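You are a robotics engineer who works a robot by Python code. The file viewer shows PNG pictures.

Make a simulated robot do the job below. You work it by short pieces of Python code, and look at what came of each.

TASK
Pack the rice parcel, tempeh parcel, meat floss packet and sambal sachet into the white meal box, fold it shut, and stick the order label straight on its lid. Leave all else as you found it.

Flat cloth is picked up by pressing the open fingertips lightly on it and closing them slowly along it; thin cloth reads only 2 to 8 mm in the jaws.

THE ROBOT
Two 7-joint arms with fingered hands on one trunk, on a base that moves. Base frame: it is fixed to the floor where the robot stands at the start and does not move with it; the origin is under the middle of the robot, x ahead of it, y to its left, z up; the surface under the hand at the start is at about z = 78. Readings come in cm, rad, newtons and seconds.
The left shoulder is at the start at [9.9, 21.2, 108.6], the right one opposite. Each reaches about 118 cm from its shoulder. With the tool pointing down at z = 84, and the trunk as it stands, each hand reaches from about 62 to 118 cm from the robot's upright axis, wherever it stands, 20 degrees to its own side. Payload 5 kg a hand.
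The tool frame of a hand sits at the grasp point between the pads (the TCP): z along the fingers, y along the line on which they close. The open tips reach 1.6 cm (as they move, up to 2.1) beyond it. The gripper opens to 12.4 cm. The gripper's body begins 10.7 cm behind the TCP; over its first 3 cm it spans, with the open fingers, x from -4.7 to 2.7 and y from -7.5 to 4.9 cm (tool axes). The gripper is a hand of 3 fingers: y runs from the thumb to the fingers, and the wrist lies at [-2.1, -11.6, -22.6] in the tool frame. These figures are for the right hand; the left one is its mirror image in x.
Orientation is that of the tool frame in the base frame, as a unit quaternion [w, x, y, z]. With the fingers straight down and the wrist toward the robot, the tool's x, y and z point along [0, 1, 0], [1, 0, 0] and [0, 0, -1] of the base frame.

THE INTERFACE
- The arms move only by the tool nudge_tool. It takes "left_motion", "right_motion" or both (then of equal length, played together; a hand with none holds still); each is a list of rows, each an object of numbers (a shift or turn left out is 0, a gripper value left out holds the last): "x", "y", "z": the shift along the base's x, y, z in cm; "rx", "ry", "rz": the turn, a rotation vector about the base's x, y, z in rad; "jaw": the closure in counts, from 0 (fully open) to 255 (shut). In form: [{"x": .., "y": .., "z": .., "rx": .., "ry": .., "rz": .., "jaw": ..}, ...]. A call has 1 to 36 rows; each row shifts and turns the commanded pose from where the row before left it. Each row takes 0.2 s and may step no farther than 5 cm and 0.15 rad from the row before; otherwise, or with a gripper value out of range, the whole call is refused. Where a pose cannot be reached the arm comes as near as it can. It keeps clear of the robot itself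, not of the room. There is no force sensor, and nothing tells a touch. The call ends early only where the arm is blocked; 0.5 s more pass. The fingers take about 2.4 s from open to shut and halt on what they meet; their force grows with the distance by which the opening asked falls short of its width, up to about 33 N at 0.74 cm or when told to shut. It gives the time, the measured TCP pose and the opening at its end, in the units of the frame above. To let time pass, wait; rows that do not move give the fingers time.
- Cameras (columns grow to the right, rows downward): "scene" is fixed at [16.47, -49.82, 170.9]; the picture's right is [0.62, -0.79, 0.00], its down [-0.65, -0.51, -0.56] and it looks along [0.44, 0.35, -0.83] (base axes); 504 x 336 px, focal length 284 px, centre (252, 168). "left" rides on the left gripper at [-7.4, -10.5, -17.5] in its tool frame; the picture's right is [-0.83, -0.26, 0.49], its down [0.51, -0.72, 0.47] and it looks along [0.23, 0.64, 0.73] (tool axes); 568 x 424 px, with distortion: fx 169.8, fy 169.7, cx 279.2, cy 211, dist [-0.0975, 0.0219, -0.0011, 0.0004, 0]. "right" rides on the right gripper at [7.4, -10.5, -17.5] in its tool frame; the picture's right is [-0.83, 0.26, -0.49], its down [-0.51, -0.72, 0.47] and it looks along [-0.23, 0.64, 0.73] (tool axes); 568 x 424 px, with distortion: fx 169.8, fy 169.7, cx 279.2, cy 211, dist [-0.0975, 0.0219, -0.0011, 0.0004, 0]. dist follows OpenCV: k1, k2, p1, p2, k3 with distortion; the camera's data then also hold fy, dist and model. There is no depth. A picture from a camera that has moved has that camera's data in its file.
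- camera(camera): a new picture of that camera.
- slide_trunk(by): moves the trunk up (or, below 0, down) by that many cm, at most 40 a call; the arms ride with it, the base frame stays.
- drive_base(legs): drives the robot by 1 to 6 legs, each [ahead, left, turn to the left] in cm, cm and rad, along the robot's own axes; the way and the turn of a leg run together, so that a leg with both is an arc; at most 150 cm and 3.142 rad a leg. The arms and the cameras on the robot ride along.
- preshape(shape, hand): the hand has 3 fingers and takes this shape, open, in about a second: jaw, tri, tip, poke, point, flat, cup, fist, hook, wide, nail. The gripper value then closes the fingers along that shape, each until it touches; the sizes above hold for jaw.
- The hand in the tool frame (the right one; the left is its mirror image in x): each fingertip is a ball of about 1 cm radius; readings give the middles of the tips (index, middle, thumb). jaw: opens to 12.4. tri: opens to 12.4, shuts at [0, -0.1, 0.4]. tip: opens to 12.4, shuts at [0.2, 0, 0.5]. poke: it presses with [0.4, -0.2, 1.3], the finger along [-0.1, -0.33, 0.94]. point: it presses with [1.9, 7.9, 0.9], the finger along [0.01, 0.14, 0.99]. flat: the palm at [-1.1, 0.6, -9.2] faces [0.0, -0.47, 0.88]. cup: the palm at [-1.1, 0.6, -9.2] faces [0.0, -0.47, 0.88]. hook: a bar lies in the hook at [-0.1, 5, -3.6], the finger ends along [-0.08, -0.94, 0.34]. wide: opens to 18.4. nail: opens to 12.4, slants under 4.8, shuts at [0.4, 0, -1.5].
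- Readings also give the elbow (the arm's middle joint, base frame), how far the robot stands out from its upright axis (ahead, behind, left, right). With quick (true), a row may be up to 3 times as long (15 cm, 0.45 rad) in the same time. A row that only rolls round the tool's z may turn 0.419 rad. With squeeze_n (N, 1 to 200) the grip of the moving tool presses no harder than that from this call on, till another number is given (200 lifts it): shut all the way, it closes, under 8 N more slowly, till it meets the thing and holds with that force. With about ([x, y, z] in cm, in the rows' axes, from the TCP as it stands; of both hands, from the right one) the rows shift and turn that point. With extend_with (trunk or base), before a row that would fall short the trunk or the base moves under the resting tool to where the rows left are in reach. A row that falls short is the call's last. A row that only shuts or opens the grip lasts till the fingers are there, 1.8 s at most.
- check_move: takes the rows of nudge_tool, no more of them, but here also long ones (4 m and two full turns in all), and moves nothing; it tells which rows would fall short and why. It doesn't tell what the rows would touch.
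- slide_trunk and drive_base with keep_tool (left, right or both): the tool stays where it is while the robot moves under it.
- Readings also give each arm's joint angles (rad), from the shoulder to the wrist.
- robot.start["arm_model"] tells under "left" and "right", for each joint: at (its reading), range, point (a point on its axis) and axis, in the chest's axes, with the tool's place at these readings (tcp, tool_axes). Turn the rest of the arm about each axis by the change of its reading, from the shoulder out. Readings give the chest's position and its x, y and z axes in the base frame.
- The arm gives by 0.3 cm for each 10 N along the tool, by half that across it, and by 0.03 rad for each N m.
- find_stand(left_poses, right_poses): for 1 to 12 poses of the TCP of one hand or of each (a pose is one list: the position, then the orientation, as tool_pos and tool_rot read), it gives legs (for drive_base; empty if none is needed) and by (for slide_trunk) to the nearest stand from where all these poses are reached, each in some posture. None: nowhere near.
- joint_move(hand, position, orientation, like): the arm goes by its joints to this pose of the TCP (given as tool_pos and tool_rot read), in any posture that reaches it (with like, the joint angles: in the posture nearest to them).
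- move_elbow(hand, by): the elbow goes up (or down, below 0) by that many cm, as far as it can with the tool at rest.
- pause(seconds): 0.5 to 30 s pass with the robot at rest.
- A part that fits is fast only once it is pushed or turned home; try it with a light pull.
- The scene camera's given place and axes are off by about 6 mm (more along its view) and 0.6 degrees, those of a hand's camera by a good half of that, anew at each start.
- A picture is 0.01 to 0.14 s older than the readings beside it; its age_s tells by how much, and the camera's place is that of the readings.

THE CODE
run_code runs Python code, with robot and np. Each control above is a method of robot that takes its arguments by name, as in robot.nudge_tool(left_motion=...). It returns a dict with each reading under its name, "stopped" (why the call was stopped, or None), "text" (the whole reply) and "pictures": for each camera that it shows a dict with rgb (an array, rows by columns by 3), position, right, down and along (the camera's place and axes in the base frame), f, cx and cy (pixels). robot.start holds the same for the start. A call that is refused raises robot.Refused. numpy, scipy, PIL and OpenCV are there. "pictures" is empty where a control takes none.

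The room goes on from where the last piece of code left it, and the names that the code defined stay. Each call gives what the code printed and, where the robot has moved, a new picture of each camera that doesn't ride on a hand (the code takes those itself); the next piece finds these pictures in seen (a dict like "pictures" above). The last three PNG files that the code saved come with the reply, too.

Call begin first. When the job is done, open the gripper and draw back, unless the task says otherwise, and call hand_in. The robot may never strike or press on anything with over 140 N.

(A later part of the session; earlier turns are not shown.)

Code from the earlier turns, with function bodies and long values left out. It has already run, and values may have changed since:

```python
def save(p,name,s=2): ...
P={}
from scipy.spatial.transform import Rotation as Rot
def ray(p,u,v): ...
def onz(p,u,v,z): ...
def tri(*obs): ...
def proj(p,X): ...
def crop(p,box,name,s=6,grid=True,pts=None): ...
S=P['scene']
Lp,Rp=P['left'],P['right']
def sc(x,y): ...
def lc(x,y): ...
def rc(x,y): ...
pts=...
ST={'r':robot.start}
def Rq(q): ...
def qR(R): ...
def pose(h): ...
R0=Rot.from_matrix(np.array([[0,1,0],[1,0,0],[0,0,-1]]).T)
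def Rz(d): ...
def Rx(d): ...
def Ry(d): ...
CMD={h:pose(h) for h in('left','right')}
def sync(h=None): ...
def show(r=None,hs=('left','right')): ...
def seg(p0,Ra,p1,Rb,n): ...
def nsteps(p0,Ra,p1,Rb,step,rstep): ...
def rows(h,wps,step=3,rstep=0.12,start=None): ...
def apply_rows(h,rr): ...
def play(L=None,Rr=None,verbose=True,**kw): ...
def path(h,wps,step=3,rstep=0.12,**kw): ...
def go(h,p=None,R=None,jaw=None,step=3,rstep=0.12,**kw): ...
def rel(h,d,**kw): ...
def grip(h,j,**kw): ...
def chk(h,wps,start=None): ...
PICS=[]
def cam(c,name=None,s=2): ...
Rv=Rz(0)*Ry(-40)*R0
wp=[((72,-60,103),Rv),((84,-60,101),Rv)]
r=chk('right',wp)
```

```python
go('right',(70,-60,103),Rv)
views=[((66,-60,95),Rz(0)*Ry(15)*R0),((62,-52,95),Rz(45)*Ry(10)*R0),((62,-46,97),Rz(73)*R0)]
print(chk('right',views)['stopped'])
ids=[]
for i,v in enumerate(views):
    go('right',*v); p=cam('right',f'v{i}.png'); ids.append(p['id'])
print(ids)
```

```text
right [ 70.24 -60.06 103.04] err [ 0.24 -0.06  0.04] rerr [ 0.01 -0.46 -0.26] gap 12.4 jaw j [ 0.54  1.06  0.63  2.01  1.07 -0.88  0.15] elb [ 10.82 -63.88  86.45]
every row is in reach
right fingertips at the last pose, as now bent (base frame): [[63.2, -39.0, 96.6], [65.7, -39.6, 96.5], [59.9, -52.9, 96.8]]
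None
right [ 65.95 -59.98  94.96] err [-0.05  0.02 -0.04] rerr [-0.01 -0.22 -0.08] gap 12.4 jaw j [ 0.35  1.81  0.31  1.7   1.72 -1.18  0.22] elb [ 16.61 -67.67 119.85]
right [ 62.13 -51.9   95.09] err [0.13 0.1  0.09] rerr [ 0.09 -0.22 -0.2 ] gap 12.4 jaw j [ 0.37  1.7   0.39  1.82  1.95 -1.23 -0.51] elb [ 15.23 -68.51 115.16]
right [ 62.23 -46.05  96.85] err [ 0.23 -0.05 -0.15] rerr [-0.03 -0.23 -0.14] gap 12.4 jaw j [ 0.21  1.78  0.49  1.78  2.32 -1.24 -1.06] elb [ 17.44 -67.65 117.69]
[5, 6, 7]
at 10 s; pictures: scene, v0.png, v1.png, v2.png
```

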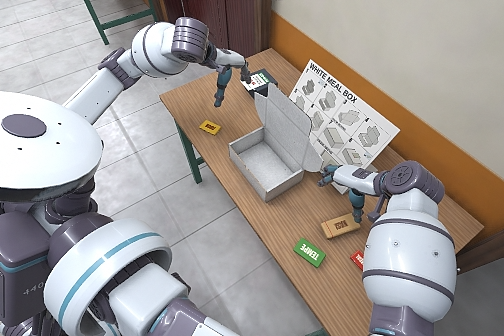

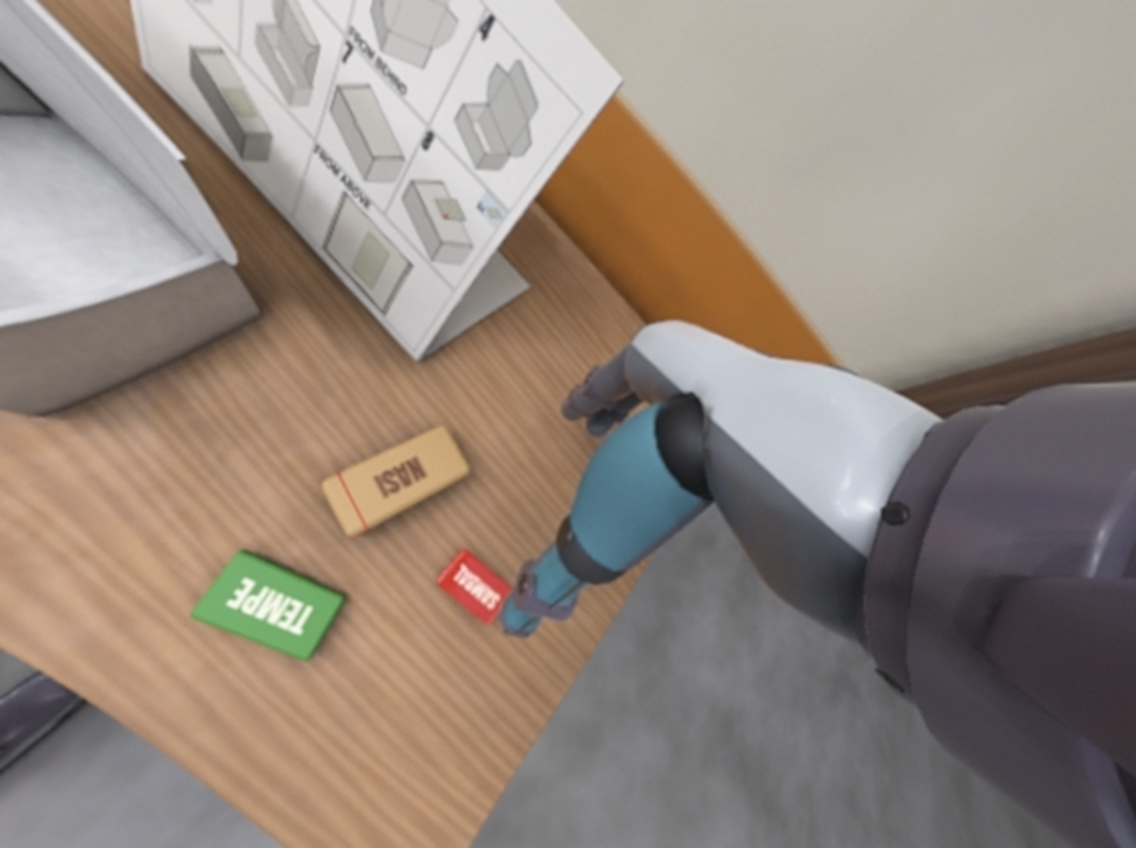

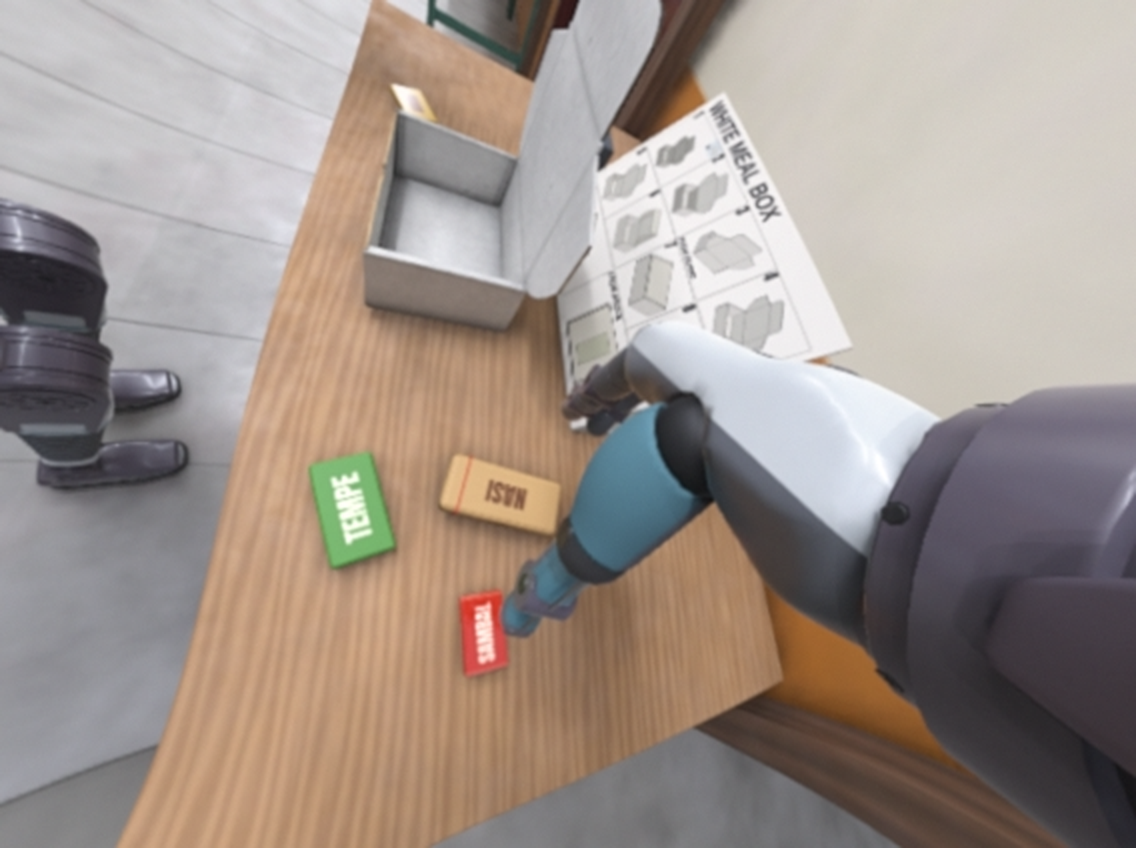

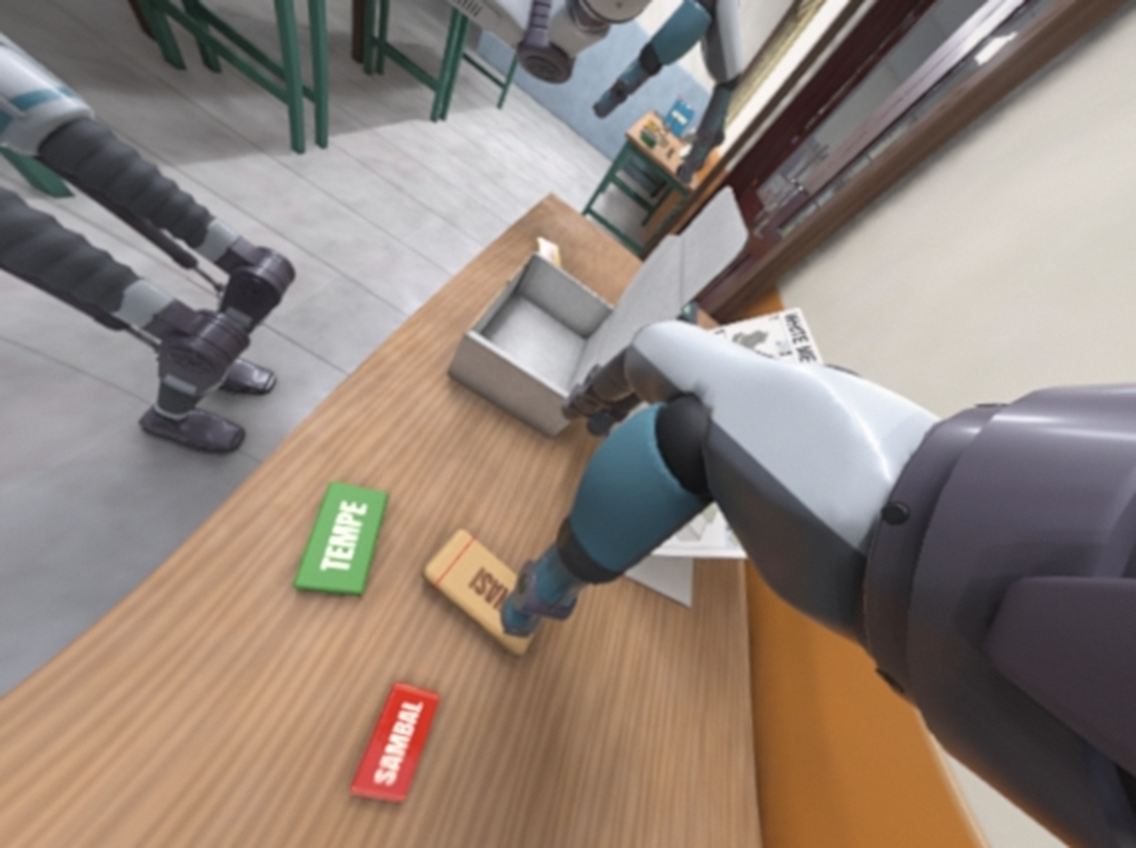

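```python
views=[((70,22,107),Rz(-20)*R0),((76,18,97),Rz(-62)*Ry(10)*R0),((80,32,97),Rz(-20)*Ry(12)*R0),((93,36,97),Rz(-17)*Ry(-5)*R0)]
r=chk('left',views)
ids=[]
if 'every row' in r['text']:
  for i,v in enumerate(views):
    go('left',*v); p=cam('left',f'v{i}.png'); ids.append(p['id'])
print(ids)
```

```text
every row is in reach
left fingertips at the last pose, as now bent (base frame): [[99.5, 33.0, 97.2], [100.4, 35.4, 97.1], [86.2, 38.0, 96.2]]
left [ 70.31  22.08 107.01] err [0.31 0.08 0.01] rerr [-0.09 -0.07 -0.11] gap 12.37 jaw j [ 2.08  0.99 -0.93  2.03  1.36 -1.56  0.61] elb [ 38.44  59.58 107.42]
left [76.11 17.93 96.81] err [ 0.11 -0.07 -0.19] rerr [ 0.24  0.18 -0.12] gap 12.37 jaw j [ 1.99  0.79 -1.    1.71  1.57 -1.55 -0.22] elb [ 45.08  53.29 103.32]
left [79.99 32.03 97.04] err [-0.01  0.03  0.04] rerr [0.15 0.09 0.25] gap 12.37 jaw j [ 2.    0.95 -1.02  1.66  1.35 -1.55  0.28] elb [ 39.77  58.31 104.71]
left [93.02 36.09 97.09] err [0.02 0.09 0.09] rerr [0.12 0.23 0.08] gap 12.37 jaw j [ 1.97  0.89 -0.98  1.42  1.25 -1.23  0.14] elb [ 41.71  56.45 102.96]
[8, 9, 10, 11]
at 18 s; pictures: scene, v1.png, v2.png, v3.png
```

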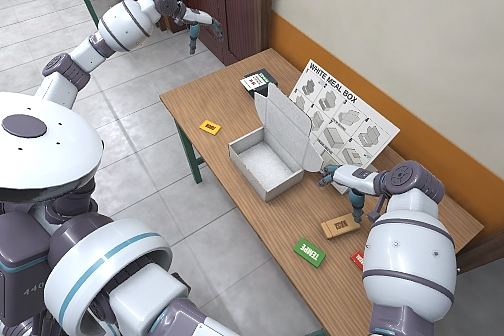

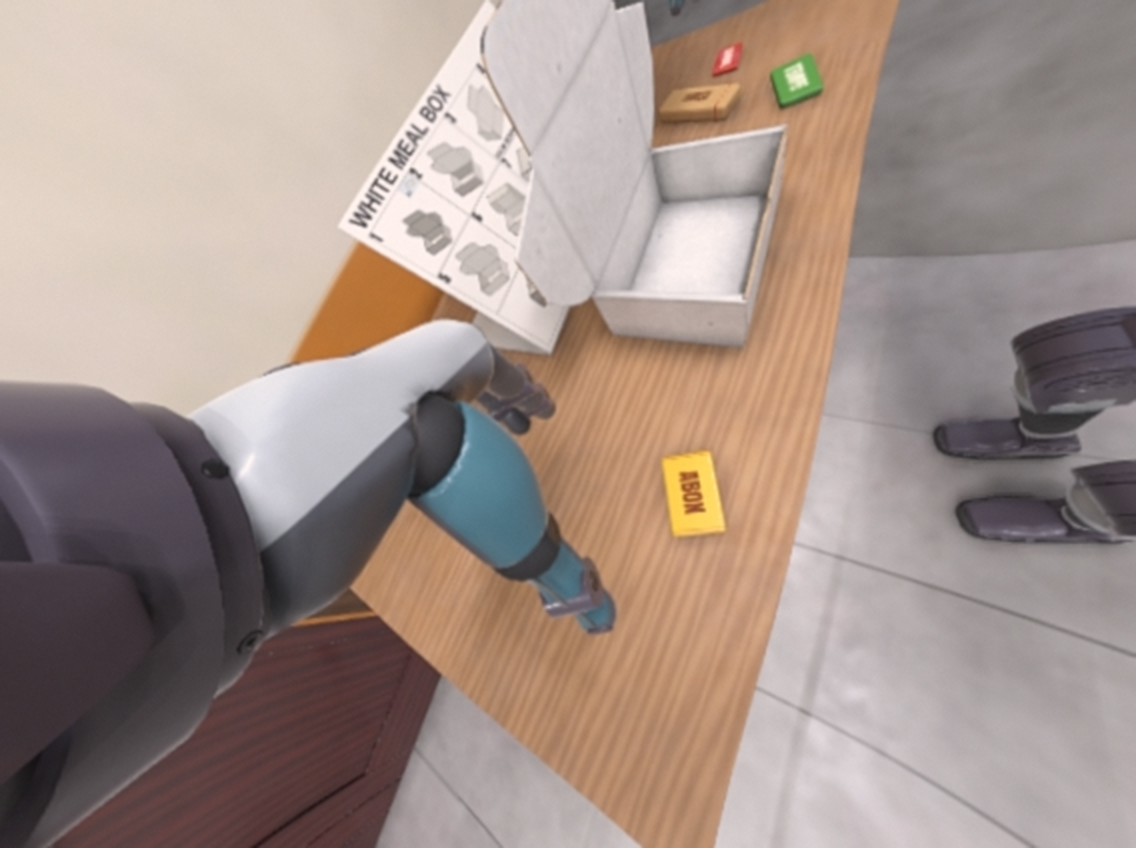

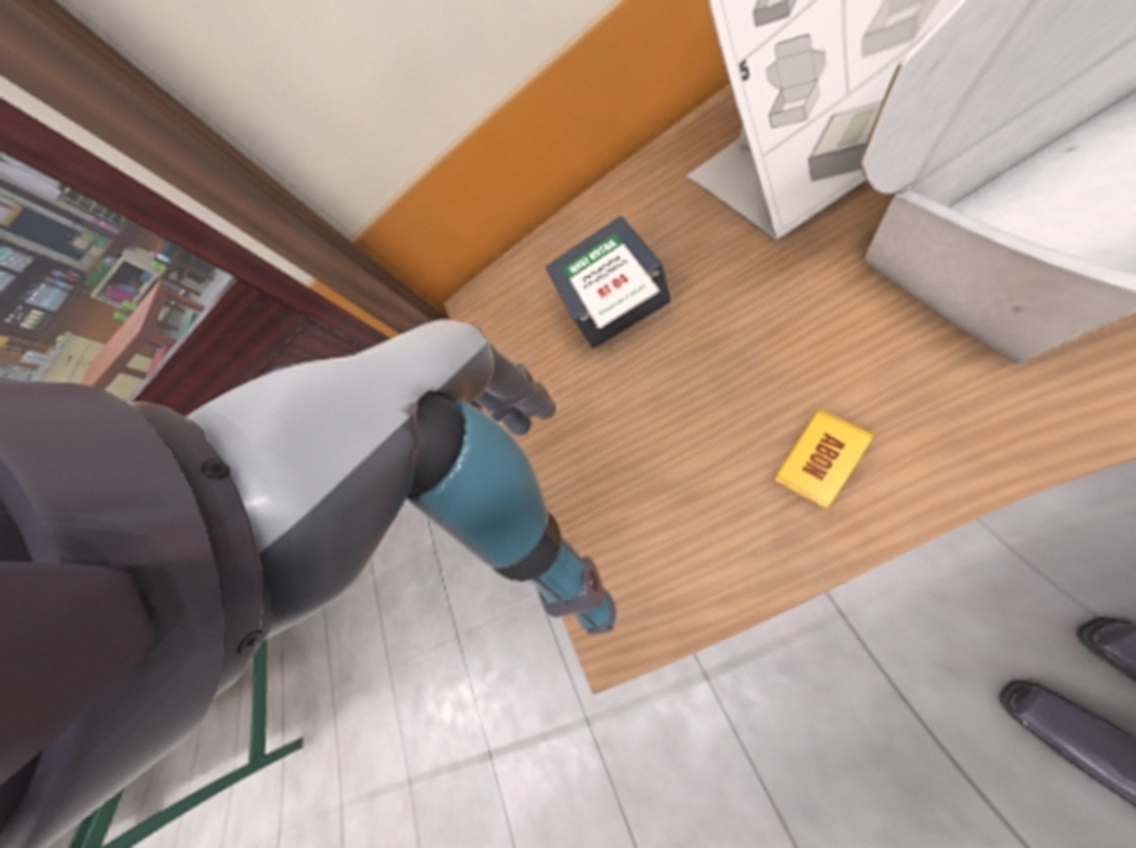

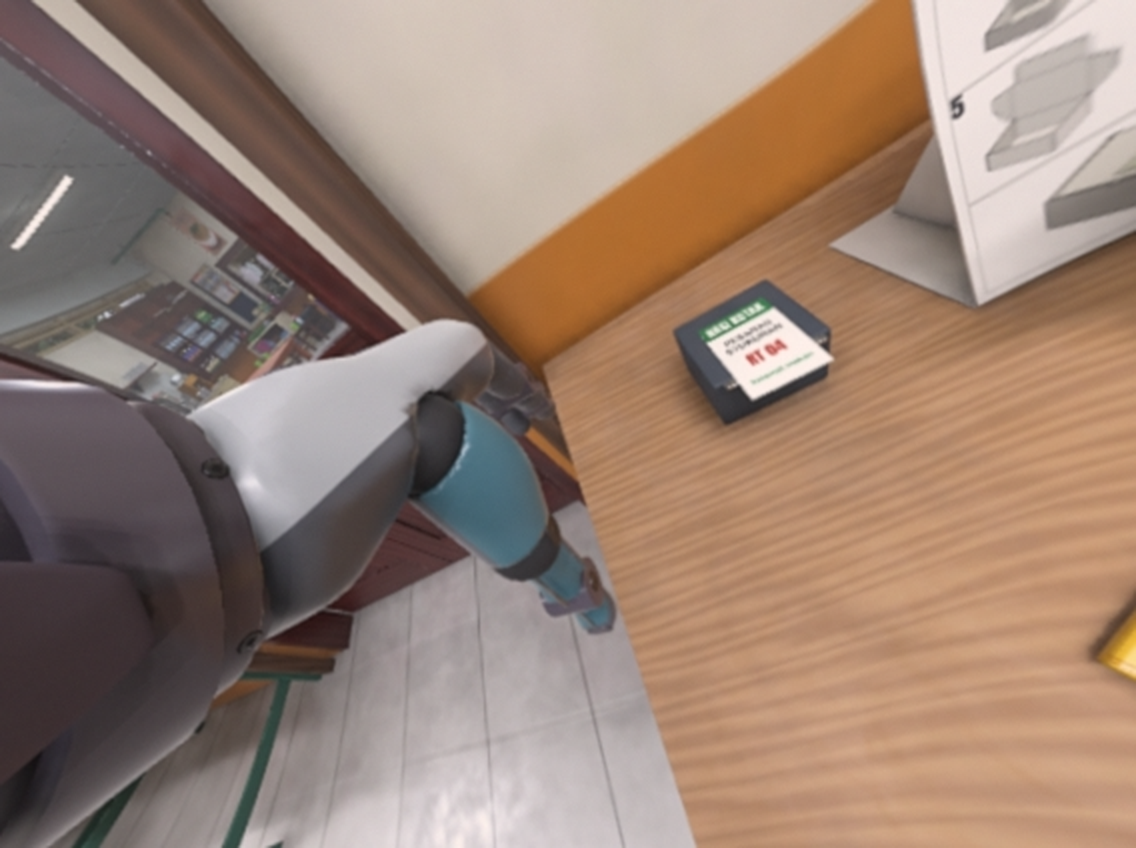

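```python
from scipy.optimize import least_squares
OBS={}
def add(i,s=2,off=(0,0),**kw):
    for k,(x,y) in kw.items(): OBS.setdefault(k,{})[i]=(off[0]+x/s-.5,off[1]+y/s-.5)
add(5,cardBR=(418,360),cardTR=(623,82),footR=(530,287),BRbot=(259,314),tA=(241,551),tB=(346,595),tC=(309,659),tD=(192,613),sA=(465,549),sD=(438,580),sC=(491,624))
add(6,FRbot=(365,304),FRtop=(365,254),FLtop=(398,112),BRbot=(506,331),BRtop=(526,291),cardTL=(724,93),cardTR=(851,347),tabBR=(783,680),tA=(371,452),tB=(396,547),tC=(333,569),tD=(309,465),sD=(460,596),sA=(500,590),sB=(508,667),sC=(465,675))
add(7,FRbot=(450,374),FRtop=(466,334),FLtop=(535,253),BRbot=(555,437),tabFL=(552,193),cardTL=(800,307),footR=(692,606),tD=(331,481),tA=(389,491),tB=(361,595),tC=(295,588),sD=(396,684),sA=(440,694),sB=(403,801),sC=(352,794))
add(9,cardTL=(338,227),cardBL=(551,354),BLbot=(612,334),FLbot=(743,347),FLtop=(752,302),FRtop=(787,125),BLtop=(594,296),aA=(662,458),aB=(710,451),aC=(725,531),aD=(674,537))
add(10,cardBL=(777,239),footL=(688,177),BLbot=(866,259),BLtop=(896,195),tabFL=(594,693),tabBL=(445,304),aA=(820,410),aB=(873,434),aC=(826,508),aD=(776,480),kBR=(623,216),kBL=(546,267),lFL=(598,330),lFR=(661,291))
add(11,cardBL=(977,307),footL=(830,246),tabBL=(544,368),kBR=(766,279),kBL=(673,331),lFL=(752,400),lFR=(833,360))
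add(4,cardTR=(454,346),footR=(347,581),tabBR=(639,687),cardTL=(59,78))
add(0,7,(220,50),FLtop=(62,660),FRtop=(330,998),BRtop=(582,845),BLtop=(308,537),FRbot=(322,1066),BRbot=(574,912),flapL=(243,297),flapR=(724,775),cardBR=(858,1012),footR=(1106,843),cardTL=(632,62),cardTR=(1263,562),lidL=(330,335),lidR=(622,612),FLbot=(68,748))
add(0,3,tabFL=(479,288),tabBL=(812,144),tabBR=(1452,681))
add(0,10,(280,200),tA=(218,372),tB=(460,548),tC=(378,675),tD=(132,492),sA=(790,497),sD=(702,570))
add(0,10,(185,55),aD=(215,647),aA=(362,713),aB=(297,800),aC=(141,720),kBR=(790,132),lFR=(640,360))
add(1,5,(270,60),FLtop=(366,1203),FRtop=(1233,1141),BRtop=(912,692),BLtop=(310,838),flapL=(76,747),flapR=(1424,340),cardTL=(52,300),lidL=(230,645),lidR=(1022,385))
add(1,tabFL=(408,668))
add(2,4,BRtop=(524,655),FRbot=(135,925),BRbot=(551,745),flapR=(592,523),cardBR=(822,830),footR=(1003,710),lidR=(428,298),tA=(498,1167),tB=(700,1253),tC=(627,1386),tD=(391,1305),sA=(918,1155),sD=(870,1218),sC=(970,1299))
add(2,cardTR=(574,216))
CAL={c:np.zeros(6) for c in('scene','left','right')}
def corr(p,cal=None):
    c=(cal or CAL)[p['cam']]
    q=dict(p); raw=p.get('raw',p)
    A=np.stack([raw['right'],raw['down'],raw['along']],1)
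    U,_,Vt=np.linalg.svd(A);A=U@Vt
    q['position']=np.array(raw['position'])+A@c[:3]
    B=A@Rot.from_rotvec(c[3:]).as_matrix(); q['right'],q['down'],q['along']=B.T; q['raw']=raw
    return q
def ba():
    names=[k for k in OBS if len(OBS[k])>=2]
    X0=np.array([tri(*[(PICS[i],*uv) for i,uv in OBS[k].items()])[0] for k in names])
    byp={}
    for j,k in enumerate(names):
        for i,uv in OBS[k].items(): byp.setdefault(i,[]).append((j,uv))
    def res(x,det=False):
        cal={c:x[6*j:6*j+6] for j,c in enumerate(('scene','left','right'))}; X=x[18:].reshape(-1,3); out=[];D=[]
        for i,l in byp.items():
            e=proj(corr(PICS[i],cal),X[[j for j,_ in l]])-np.array([uv for _,uv in l]); out.append(e.ravel()/0.6)
            if det: D+=[(i,names[j],ee) for (j,_),ee in zip(l,e)]
        for c,s in(('scene',1),('left',.55),('right',.55)):
            out.append(cal[c]/np.array([.4,.4,.7,.007,.007,.007])/s)
        return D if det else np.concatenate(out)
    r=least_squares(res,np.r_[np.zeros(18),X0.ravel()],loss='soft_l1')
    for j,c in enumerate(('scene','left','right')): CAL[c]=r.x[6*j:6*j+6]; print(c,CAL[c][:3],np.degrees(CAL[c][3:]))
    D=res(r.x,True); print('rms',np.sqrt(np.mean([e@e for _,_,e in D])),[(i,k,e) for i,k,e in D if np.linalg.norm(e)>1.5])
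    return dict(zip(names,r.x[18:].reshape(-1,3)))
X=ba()
for k,v in X.items(): print(k,v,len(OBS[k]))
```

```text
scene [-0.07  0.12  0.37] [-0.9   0.02 -0.02]
left [0.01 0.26 0.04] [ 0.02  0.04 -0.22]
right [ 0.01  0.08 -0.07] [ 0.07  0.11 -0.22]
rms 1.033533011389079 [(0, 'BRtop', array([ 0.72, -1.39])), (0, 'kBR', array([0.1 , 5.79])), (0, 'lidR', array([0.51, 2.05])), (4, 'tabBR', array([-0.3 ,  1.48])), (9, 'FLtop', array([-2.77,  0.27])), (10, 'kBR', array([-6.94,  1.41])), (11, 'kBR', array([ 0.32, -1.61]))]
cardBR [ 76.2  -44.73  77.67] 3
cardTR [ 89.84 -49.44 104.52] 5
footR [ 93.77 -50.7   78.53] 5
BRbot [ 71.07 -30.34  79.38] 5
tA [ 52.74 -42.14  78.74] 5
tB [ 52.77 -51.46  77.88] 5
tC [ 47.5  -51.51  78.59] 5
tD [ 47.47 -42.1   78.47] 5
sA [ 60.82 -59.03  78.17] 5
sD [ 57.11 -58.19  77.45] 5
sC [ 55.38 -65.01  77.44] 4
FRbot [ 55.69 -25.08  78.5 ] 4
FRtop [ 55.66 -25.18  86.29] 5
FLtop [63.11 -1.52 86.2 ] 5
BRtop [ 71.04 -29.89  86.49] 4
cardTL [102.73  -9.48 104.44] 6
tabBR [ 95.02 -89.25  78.1 ] 3
sB [ 58.62 -64.98  80.53] 2
tabFL [69.73 48.12 77.57] 4
cardBL [88.33 -4.82 78.46] 3
BLbot [78.79 -5.85 78.97] 2
FLbot [63.27 -1.5  78.2 ] 2
BLtop [78.87 -6.53 86.03] 4
aA [72.62 11.46 79.  ] 3
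aB [67.76 10.65 78.46] 3
aC [66.71 18.85 78.57] 3
aD [71.49 19.57 78.63] 3
footL [105.77  -9.72  78.97] 2
tabBL [131.85  28.71  78.01] 3
kBR [99.6   9.38 90.42] 3
kBL [108.1   15.64  85.28] 2
lFL [93.79 19.25 86.32] 2
lFR [91.72 11.55 85.15] 3
flapL [80.26 -0.58 99.18] 2
flapR [ 69.3  -35.8   99.03] 3
lidL [ 77.95  -7.75 102.27] 2
lidR [ 71.55 -28.85 101.81] 3
at 18 s; pictures: none, as the robot has not moved
```

```python
OBS['kBL'][0]=OBS['kBR'].pop(0); OBS['FLtop'].pop(9)
X=ba()
def C(i): return corr(PICS[i])
crop(PICS[9],(320,10,420,70),'a.png',12)
crop(PICS[6],(145,215,295,345),'b.png',8)
crop(PICS[7],(140,230,290,410),'c.png',6)
```

```text
scene [-0.04  0.13  0.35] [-0.89  0.02  0.01]
left [0.04 0.19 0.01] [ 0.04  0.04 -0.1 ]
right [ 0.    0.08 -0.06] [ 0.04  0.15 -0.19]
rms 0.597062780731736 [(0, 'BRtop', array([ 0.76, -1.32])), (0, 'lidR', array([0.57, 2.16]))]
at 18 s; pictures: a.png, b.png, c.png
```

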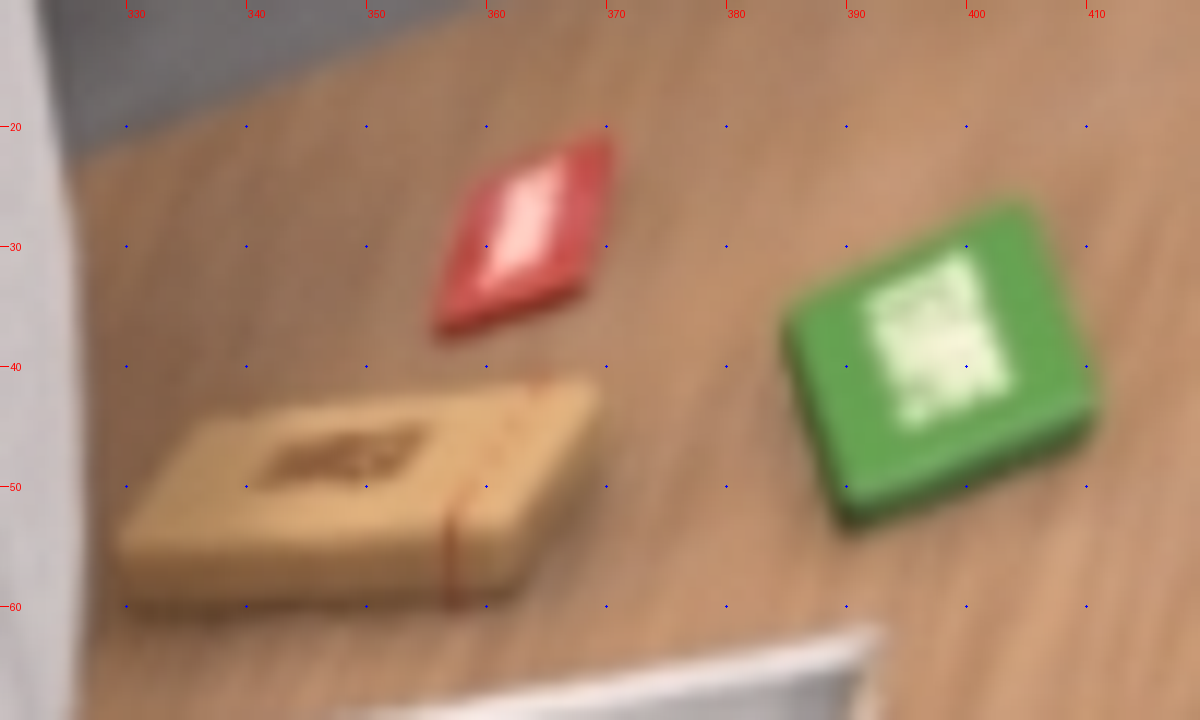

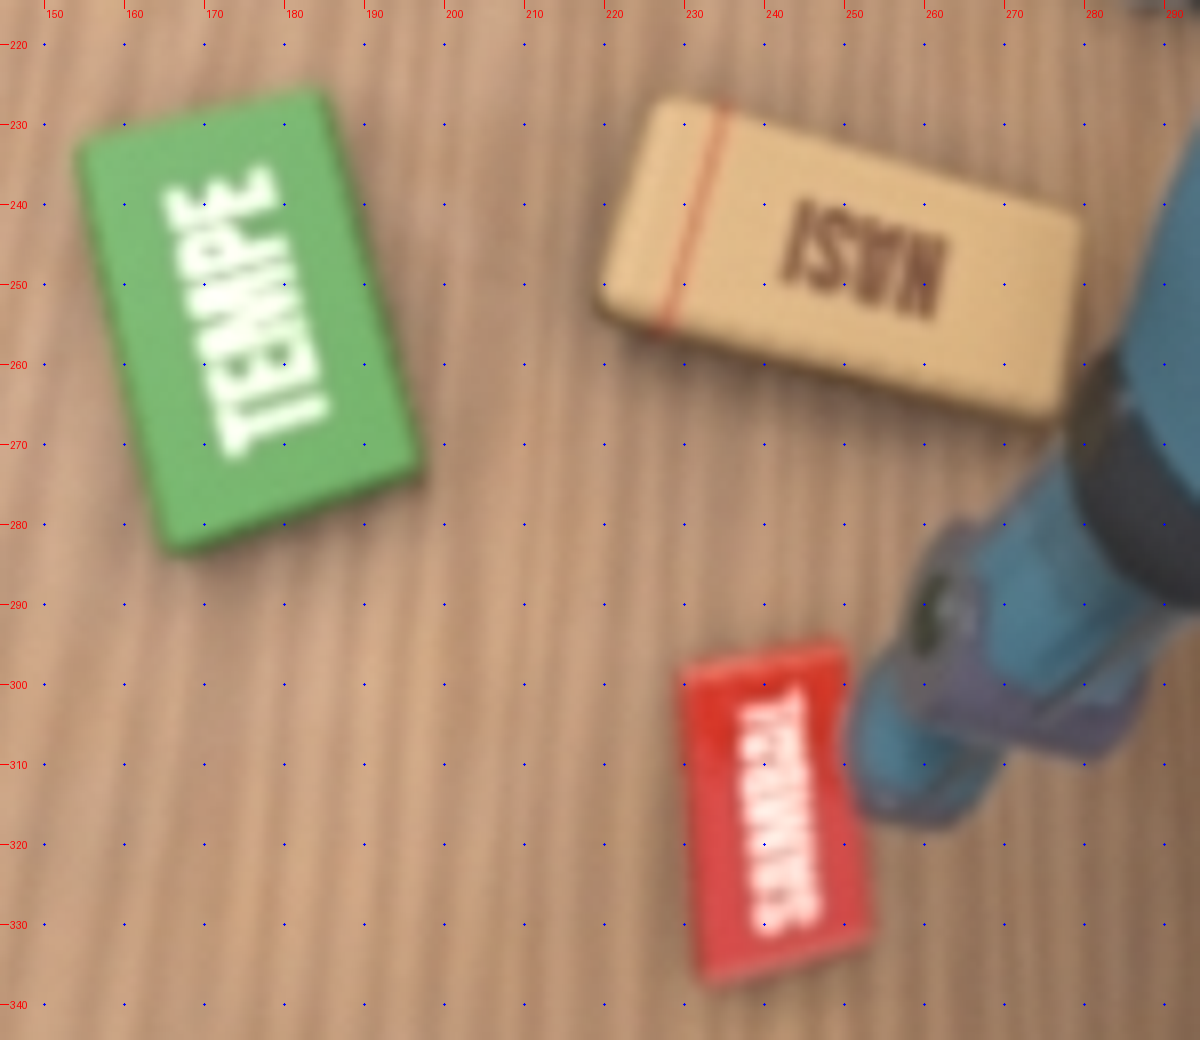

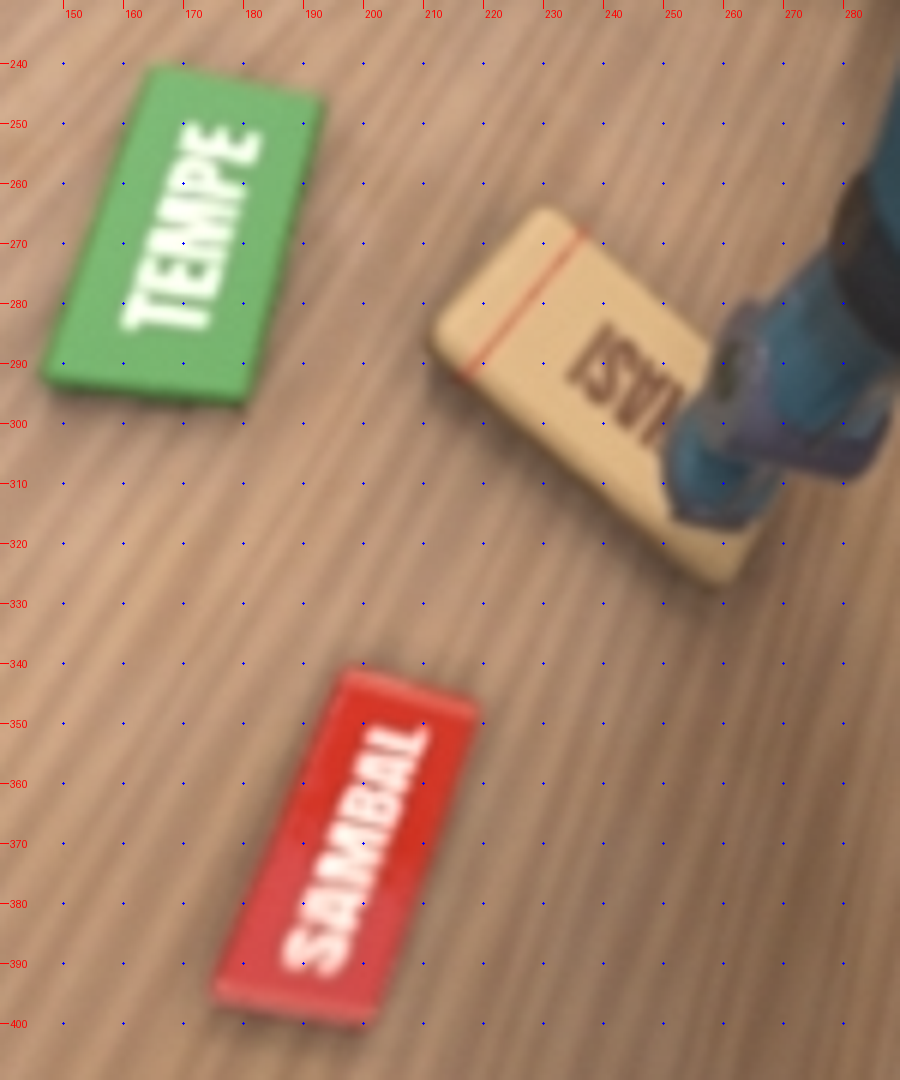

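```python
add(9,12,(320,10),tA=(845,495),tD=(1103,405),tC=(1022,195),tB=(783,310),sA=(430,335),sD=(585,290),sC=(615,128),sB=(478,185),nA=(508,522),nB=(115,540),nC=(205,425),nD=(600,378))
add(6,8,(145,215),nA=(660,90),nB=(1087,214),nC=(1058,418),nD=(595,305))
add(7,6,(140,230),nA=(545,200),nD=(425,335),nC=(725,583))
add(0,10,(280,200),nA=(408,236),nB=(722,123),nC=(803,262),nD=(480,388))
add(2,4,nA=(660,1035),nB=(877,930),nC=(926,1012),nD=(708,1137))
X=ba()
for k,v in X.items(): print(k,v,len(OBS[k]))
for n in 'tsna':
    Q=np.array([X[n+c] for c in 'ABCD']); e1=(Q[1]-Q[0]+Q[2]-Q[3])/2; e2=(Q[3]-Q[0]+Q[2]-Q[1])/2
    print(n,Q.mean(0),np.linalg.norm(e1),np.degrees(np.arctan2(e1[1],e1[0])),np.linalg.norm(e2),np.degrees(np.arctan2(e2[1],e2[0])))
```

```text
scene [0.08 0.11 0.48] [-0.92 -0.02 -0.06]
left [0.08 0.13 0.08] [-0.01  0.11  0.07]
right [ 0.01  0.14 -0.  ] [ 0.07  0.12 -0.22]
rms 0.6092496635590458 [(0, 'lidR', array([0.53, 2.32])), (6, 'sC', array([1.37, 0.79])), (4, 'tabBR', array([-0.26,  1.54]))]
cardBR [ 76.14 -44.79  77.7 ] 3
cardTR [ 89.83 -49.49 104.46] 5
footR [ 93.71 -50.74  78.56] 5
BRbot [ 71.05 -30.43  79.37] 5
tA [ 52.77 -42.23  78.87] 6
tB [ 52.79 -51.54  78.54] 6
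tC [ 47.55 -51.55  78.71] 6
tD [ 47.53 -42.19  78.61] 6
sA [ 60.86 -59.06  78.09] 6
sD [ 57.06 -58.13  78.  ] 6
sC [ 55.37 -64.73  78.38] 5
FRbot [ 55.7  -25.16  78.48] 4
FRtop [ 55.62 -25.23  86.23] 5
FLtop [63.27 -1.45 86.  ] 4
BRtop [ 70.99 -29.97  86.45] 4
cardTL [102.62  -9.72 104.41] 6
tabBR [ 94.97 -89.21  78.12] 3
sB [ 59.09 -65.7   78.34] 3
tabFL [69.83 48.09 77.57] 4
cardBL [88.25 -5.07 78.18] 3
BLbot [78.64 -5.99 78.82] 2
FLbot [63.16 -1.51 78.18] 2
BLtop [78.75 -6.6  85.98] 4
aA [72.54 11.39 78.97] 3
aB [67.69 10.61 78.44] 3
aC [66.67 18.8  78.53] 3
aD [71.44 19.5  78.61] 3
footL [105.87 -10.24  78.5 ] 2
tabBL [131.44  28.44  78.2 ] 3
kBR [104.18   4.09  84.66] 2
kBL [107.95  15.5   85.31] 3
lFL [93.89 19.03 86.05] 2
lFR [91.66 11.44 85.1 ] 3
flapL [80.09 -0.79 99.41] 2
flapR [ 69.26 -35.88  99.02] 3
lidL [ 77.85  -7.89 102.39] 2
lidR [ 71.51 -28.94 101.76] 3
nA [ 60.27 -44.64  80.01] 5
nB [ 70.46 -51.05  80.34] 4
nC [ 67.62 -55.81  79.99] 5
nD [ 57.23 -49.26  79.93] 5
t [ 50.16 -46.88  78.68] 9.33131920331076 -89.85501764033745 5.239437824693072 179.8424654091991
s [ 58.09 -61.91  78.2 ] 6.846128989265527 -104.61509966974754 3.87534875387717 165.85018276302023
n [ 63.9  -50.19  80.07] 12.158344693347125 -32.2054137516546 5.539133766219653 -122.12716986139371
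a [69.58 15.07 78.64] 4.881098262028555 -171.20256349351646 8.220590265992918 97.38886983586715
at 18 s; pictures: none, as the robot has not moved
```

```python
YB=-17.5; OB=np.array([67.15,-15.8,0.])
def B(u,v,z): return OB+Rz(YB).apply([u,v,z])
def toB(p): return Rz(-YB).apply(np.array(p)-OB)
def tips(h):
    p,R=pose(h); return p+R.apply(np.array(ST['r'][h+'_fingertips']))
Rn=Rz(57.8)*R0*Ry(-18)
go('right',(63.9,-50.2,92),Rn)
for j in (60,100,140,180,220,255,90):
    r=grip('right',j,verbose=False); print(j,r['right_finger_gap'],r['right_fingertips'])
p=cam('right','a.png'); s=cam('scene'); crop(s,(290,130,450,290),'b.png',6)
```

```text
right [ 63.79 -50.22  91.83] err [-0.11 -0.02 -0.17] rerr [ 0.13 -0.39 -0.47] gap 12.4 jaw j [ 0.35  1.44  0.5   1.97  1.73 -1.12 -0.78] elb [ 11.67 -68.79 103.35]
60 9.67 [[0.74, 5.66, 0.47], [-1.49, 5.71, 0.56], [0.02, -5.78, 0.36]]
100 7.5 [[0.78, 4.7, 0.55], [-1.47, 4.73, 0.46], [0.01, -4.84, 0.46]]
140 5.53 [[0.86, 3.69, 0.46], [-1.55, 3.7, 0.47], [0.08, -3.81, 0.37]]
180 3.51 [[0.84, 2.53, 0.42], [-1.58, 2.76, 0.41], [-0.03, -2.54, 0.26]]
220 1.58 [[0.82, 1.48, 0.41], [-1.65, 1.72, 0.38], [0.03, -1.66, 0.36]]
255 0.01 [[0.83, 0.65, 0.38], [-1.41, 0.32, 0.21], [0.0, -0.4, 0.2]]
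90 7.75 [[0.81, 4.87, 0.43], [-1.58, 4.98, 0.44], [0.03, -5.03, 0.31]]
at 29 s; pictures: scene, a.png, b.png
```

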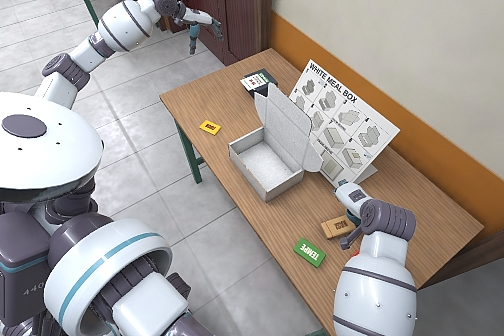

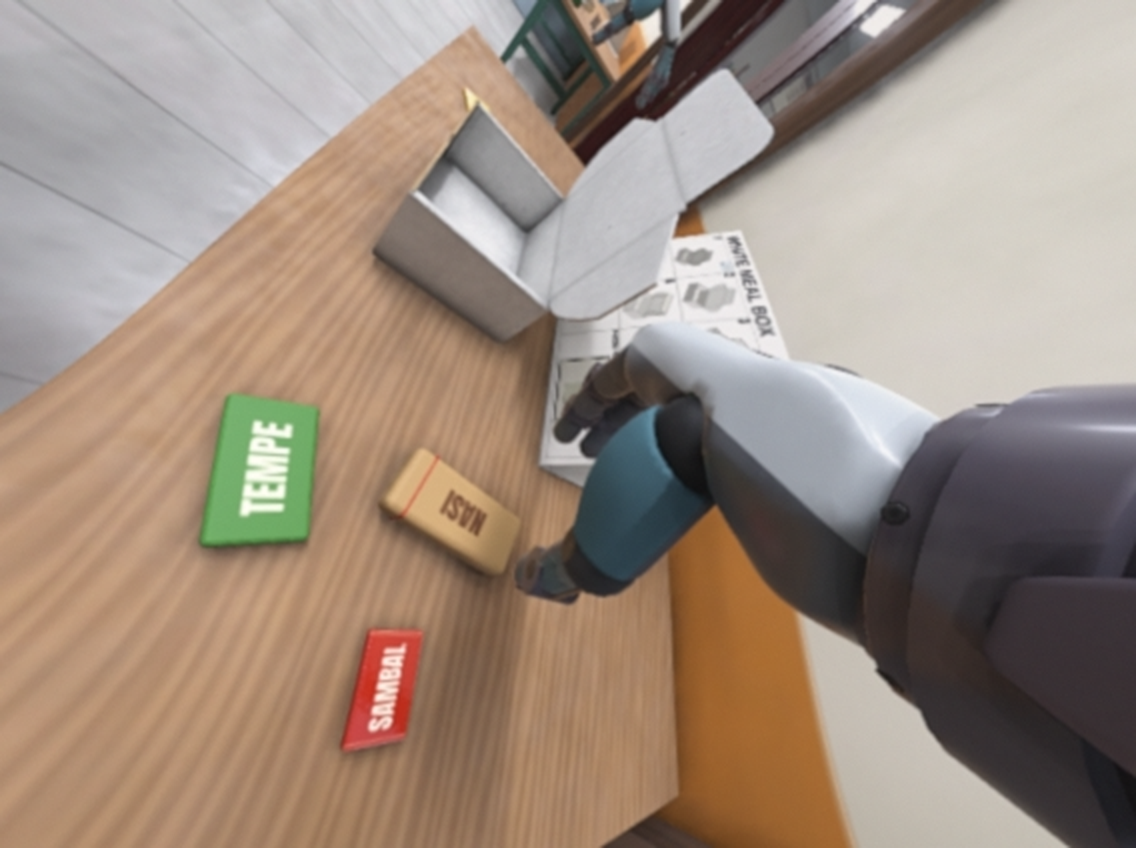

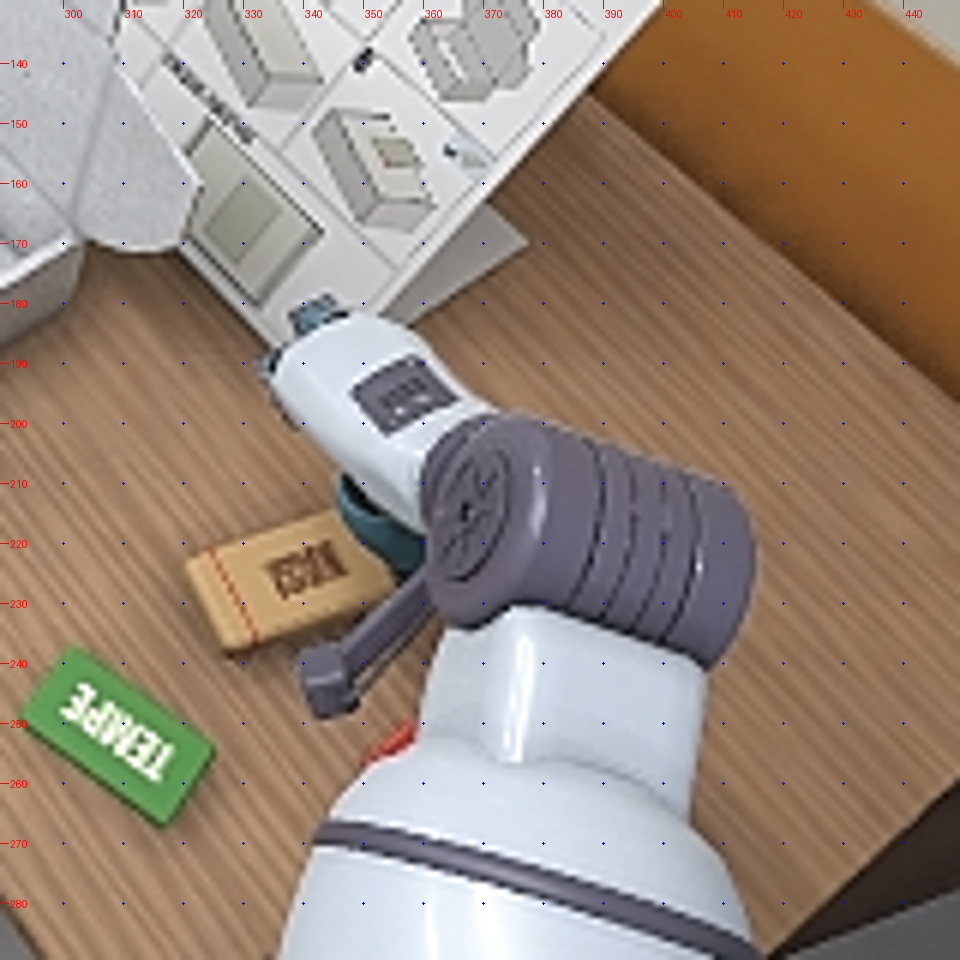

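```python
Rn=Rz(57.8)*R0*Ry(-12)
pn=np.array([63.9,-50.2,0])+Rz(-32.2).apply([-0.5,0,0])
path('right',[(pn+[0,0,85],Rn,80)])
go('right',pn+[0,0,79.8],step=1.5); print(tips('right'))
cam('right','a.png')
grip('right',255,squeeze_n=10); print(tips('right'))
go('right',pn+[0,0,85],step=1.2)
p=cam('right','b.png')
```

```text
right [ 63.39 -50.03  84.94] err [-0.09 -0.1  -0.06] rerr [ 0.24 -0.5  -0.21] gap 8.39 jaw j [ 0.31  1.46  0.38  1.93  1.79 -1.04 -0.83] elb [ 11.68 -68.89 103.43]
right [ 63.52 -49.91  79.98] err [0.04 0.02 0.18] rerr [ 0.23 -0.14 -0.34] gap 8.39 jaw j [ 0.21  1.5   0.35  1.92  1.81 -0.91 -0.87] elb [ 12.21 -68.98 104.72]
[[ 65.76 -45.2   79.29]
 [ 67.7  -46.47  79.85]
 [ 60.72 -54.43  79.71]]
right [ 63.55 -49.97  79.83] err [ 0.07 -0.04  0.03] rerr [ 0.28 -0.4  -0.36] gap 5.76 jaw j [ 0.21  1.49  0.35  1.92  1.81 -0.91 -0.87] elb [ 11.89 -68.99 104.77]
[[ 65.05 -46.45  79.23]
 [ 66.85 -47.65  79.73]
 [ 61.43 -53.42  79.52]]
right [ 63.44 -50.16  84.97] err [-0.04 -0.23 -0.03] rerr [ 0.2  -0.25 -0.34] gap 5.22 jaw j [ 0.26  1.49  0.42  1.93  1.81 -1.02 -0.83] elb [ 12.24 -68.87 104.87]
at 34 s; pictures: scene, a.png, b.png
```

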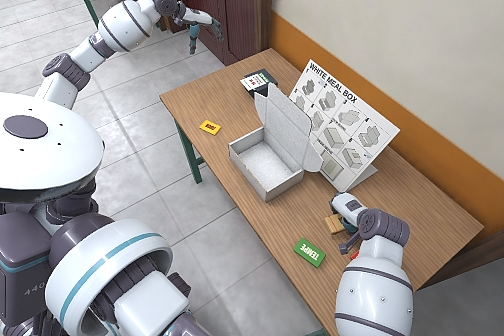

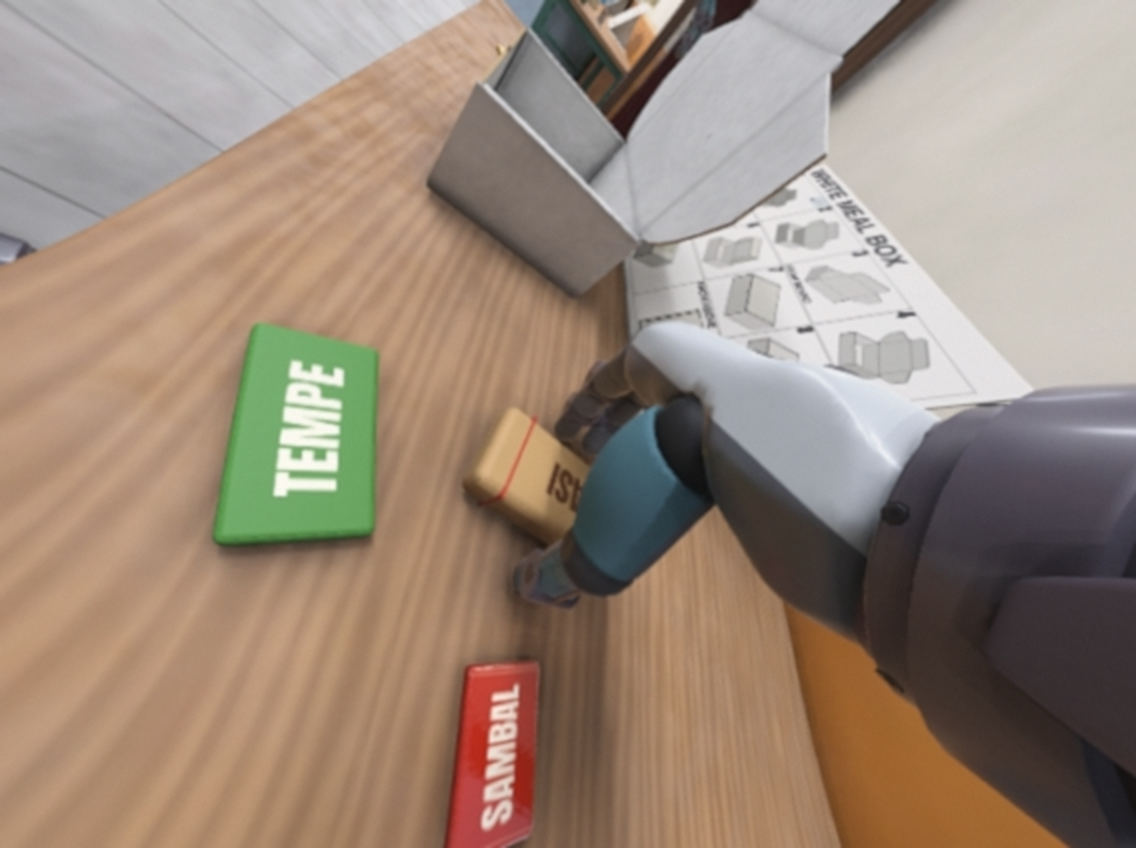

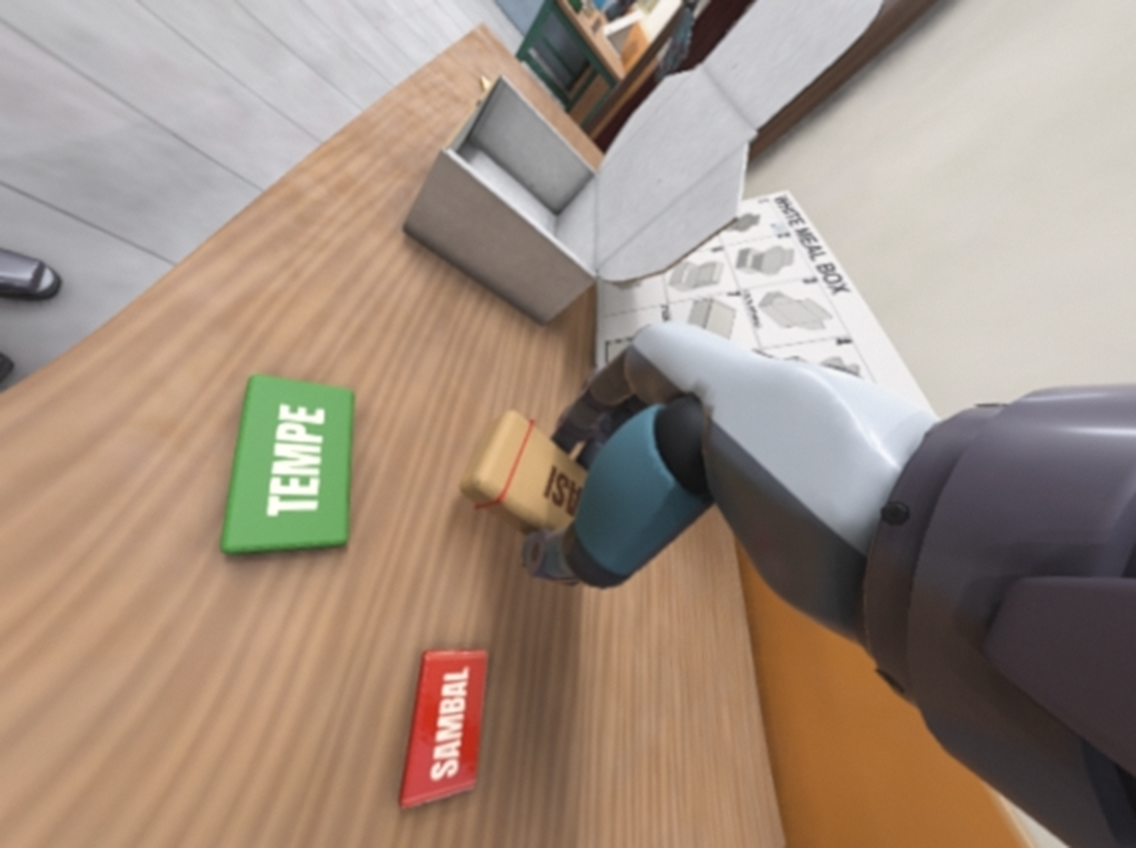

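```python
Rp_=Rz(YB+90)*R0*Ry(-12)
wp=[(pn+[0,0,92],None),(B(-2,-20,92),Rp_),(B(-1,-3.3,92),Rp_)]
r=chk('right',wp+[(B(0.3,-3.3,80.2),None)])
if 'every row' in r['text']:
    path('right',wp,step=2)
    cam('right','a.png'); s=cam('scene'); crop(s,(210,70,370,230),'b.png',6)
```

```text
every row is in reach
right fingertips at the last pose, as now bent (base frame): [[66.8, -15.5, 79.5], [69.1, -16.1, 80.0], [65.4, -22.8, 79.9]]
right [ 65.06 -18.6   91.9 ] err [-0.14  0.05 -0.1 ] rerr [ 0.23 -0.11 -0.28] gap 0.0 jaw j [-0.02  2.21  0.57  2.15  2.06 -0.49 -0.55] elb [ 30.62 -58.32 130.84]
at 39 s; pictures: scene, a.png, b.png
```

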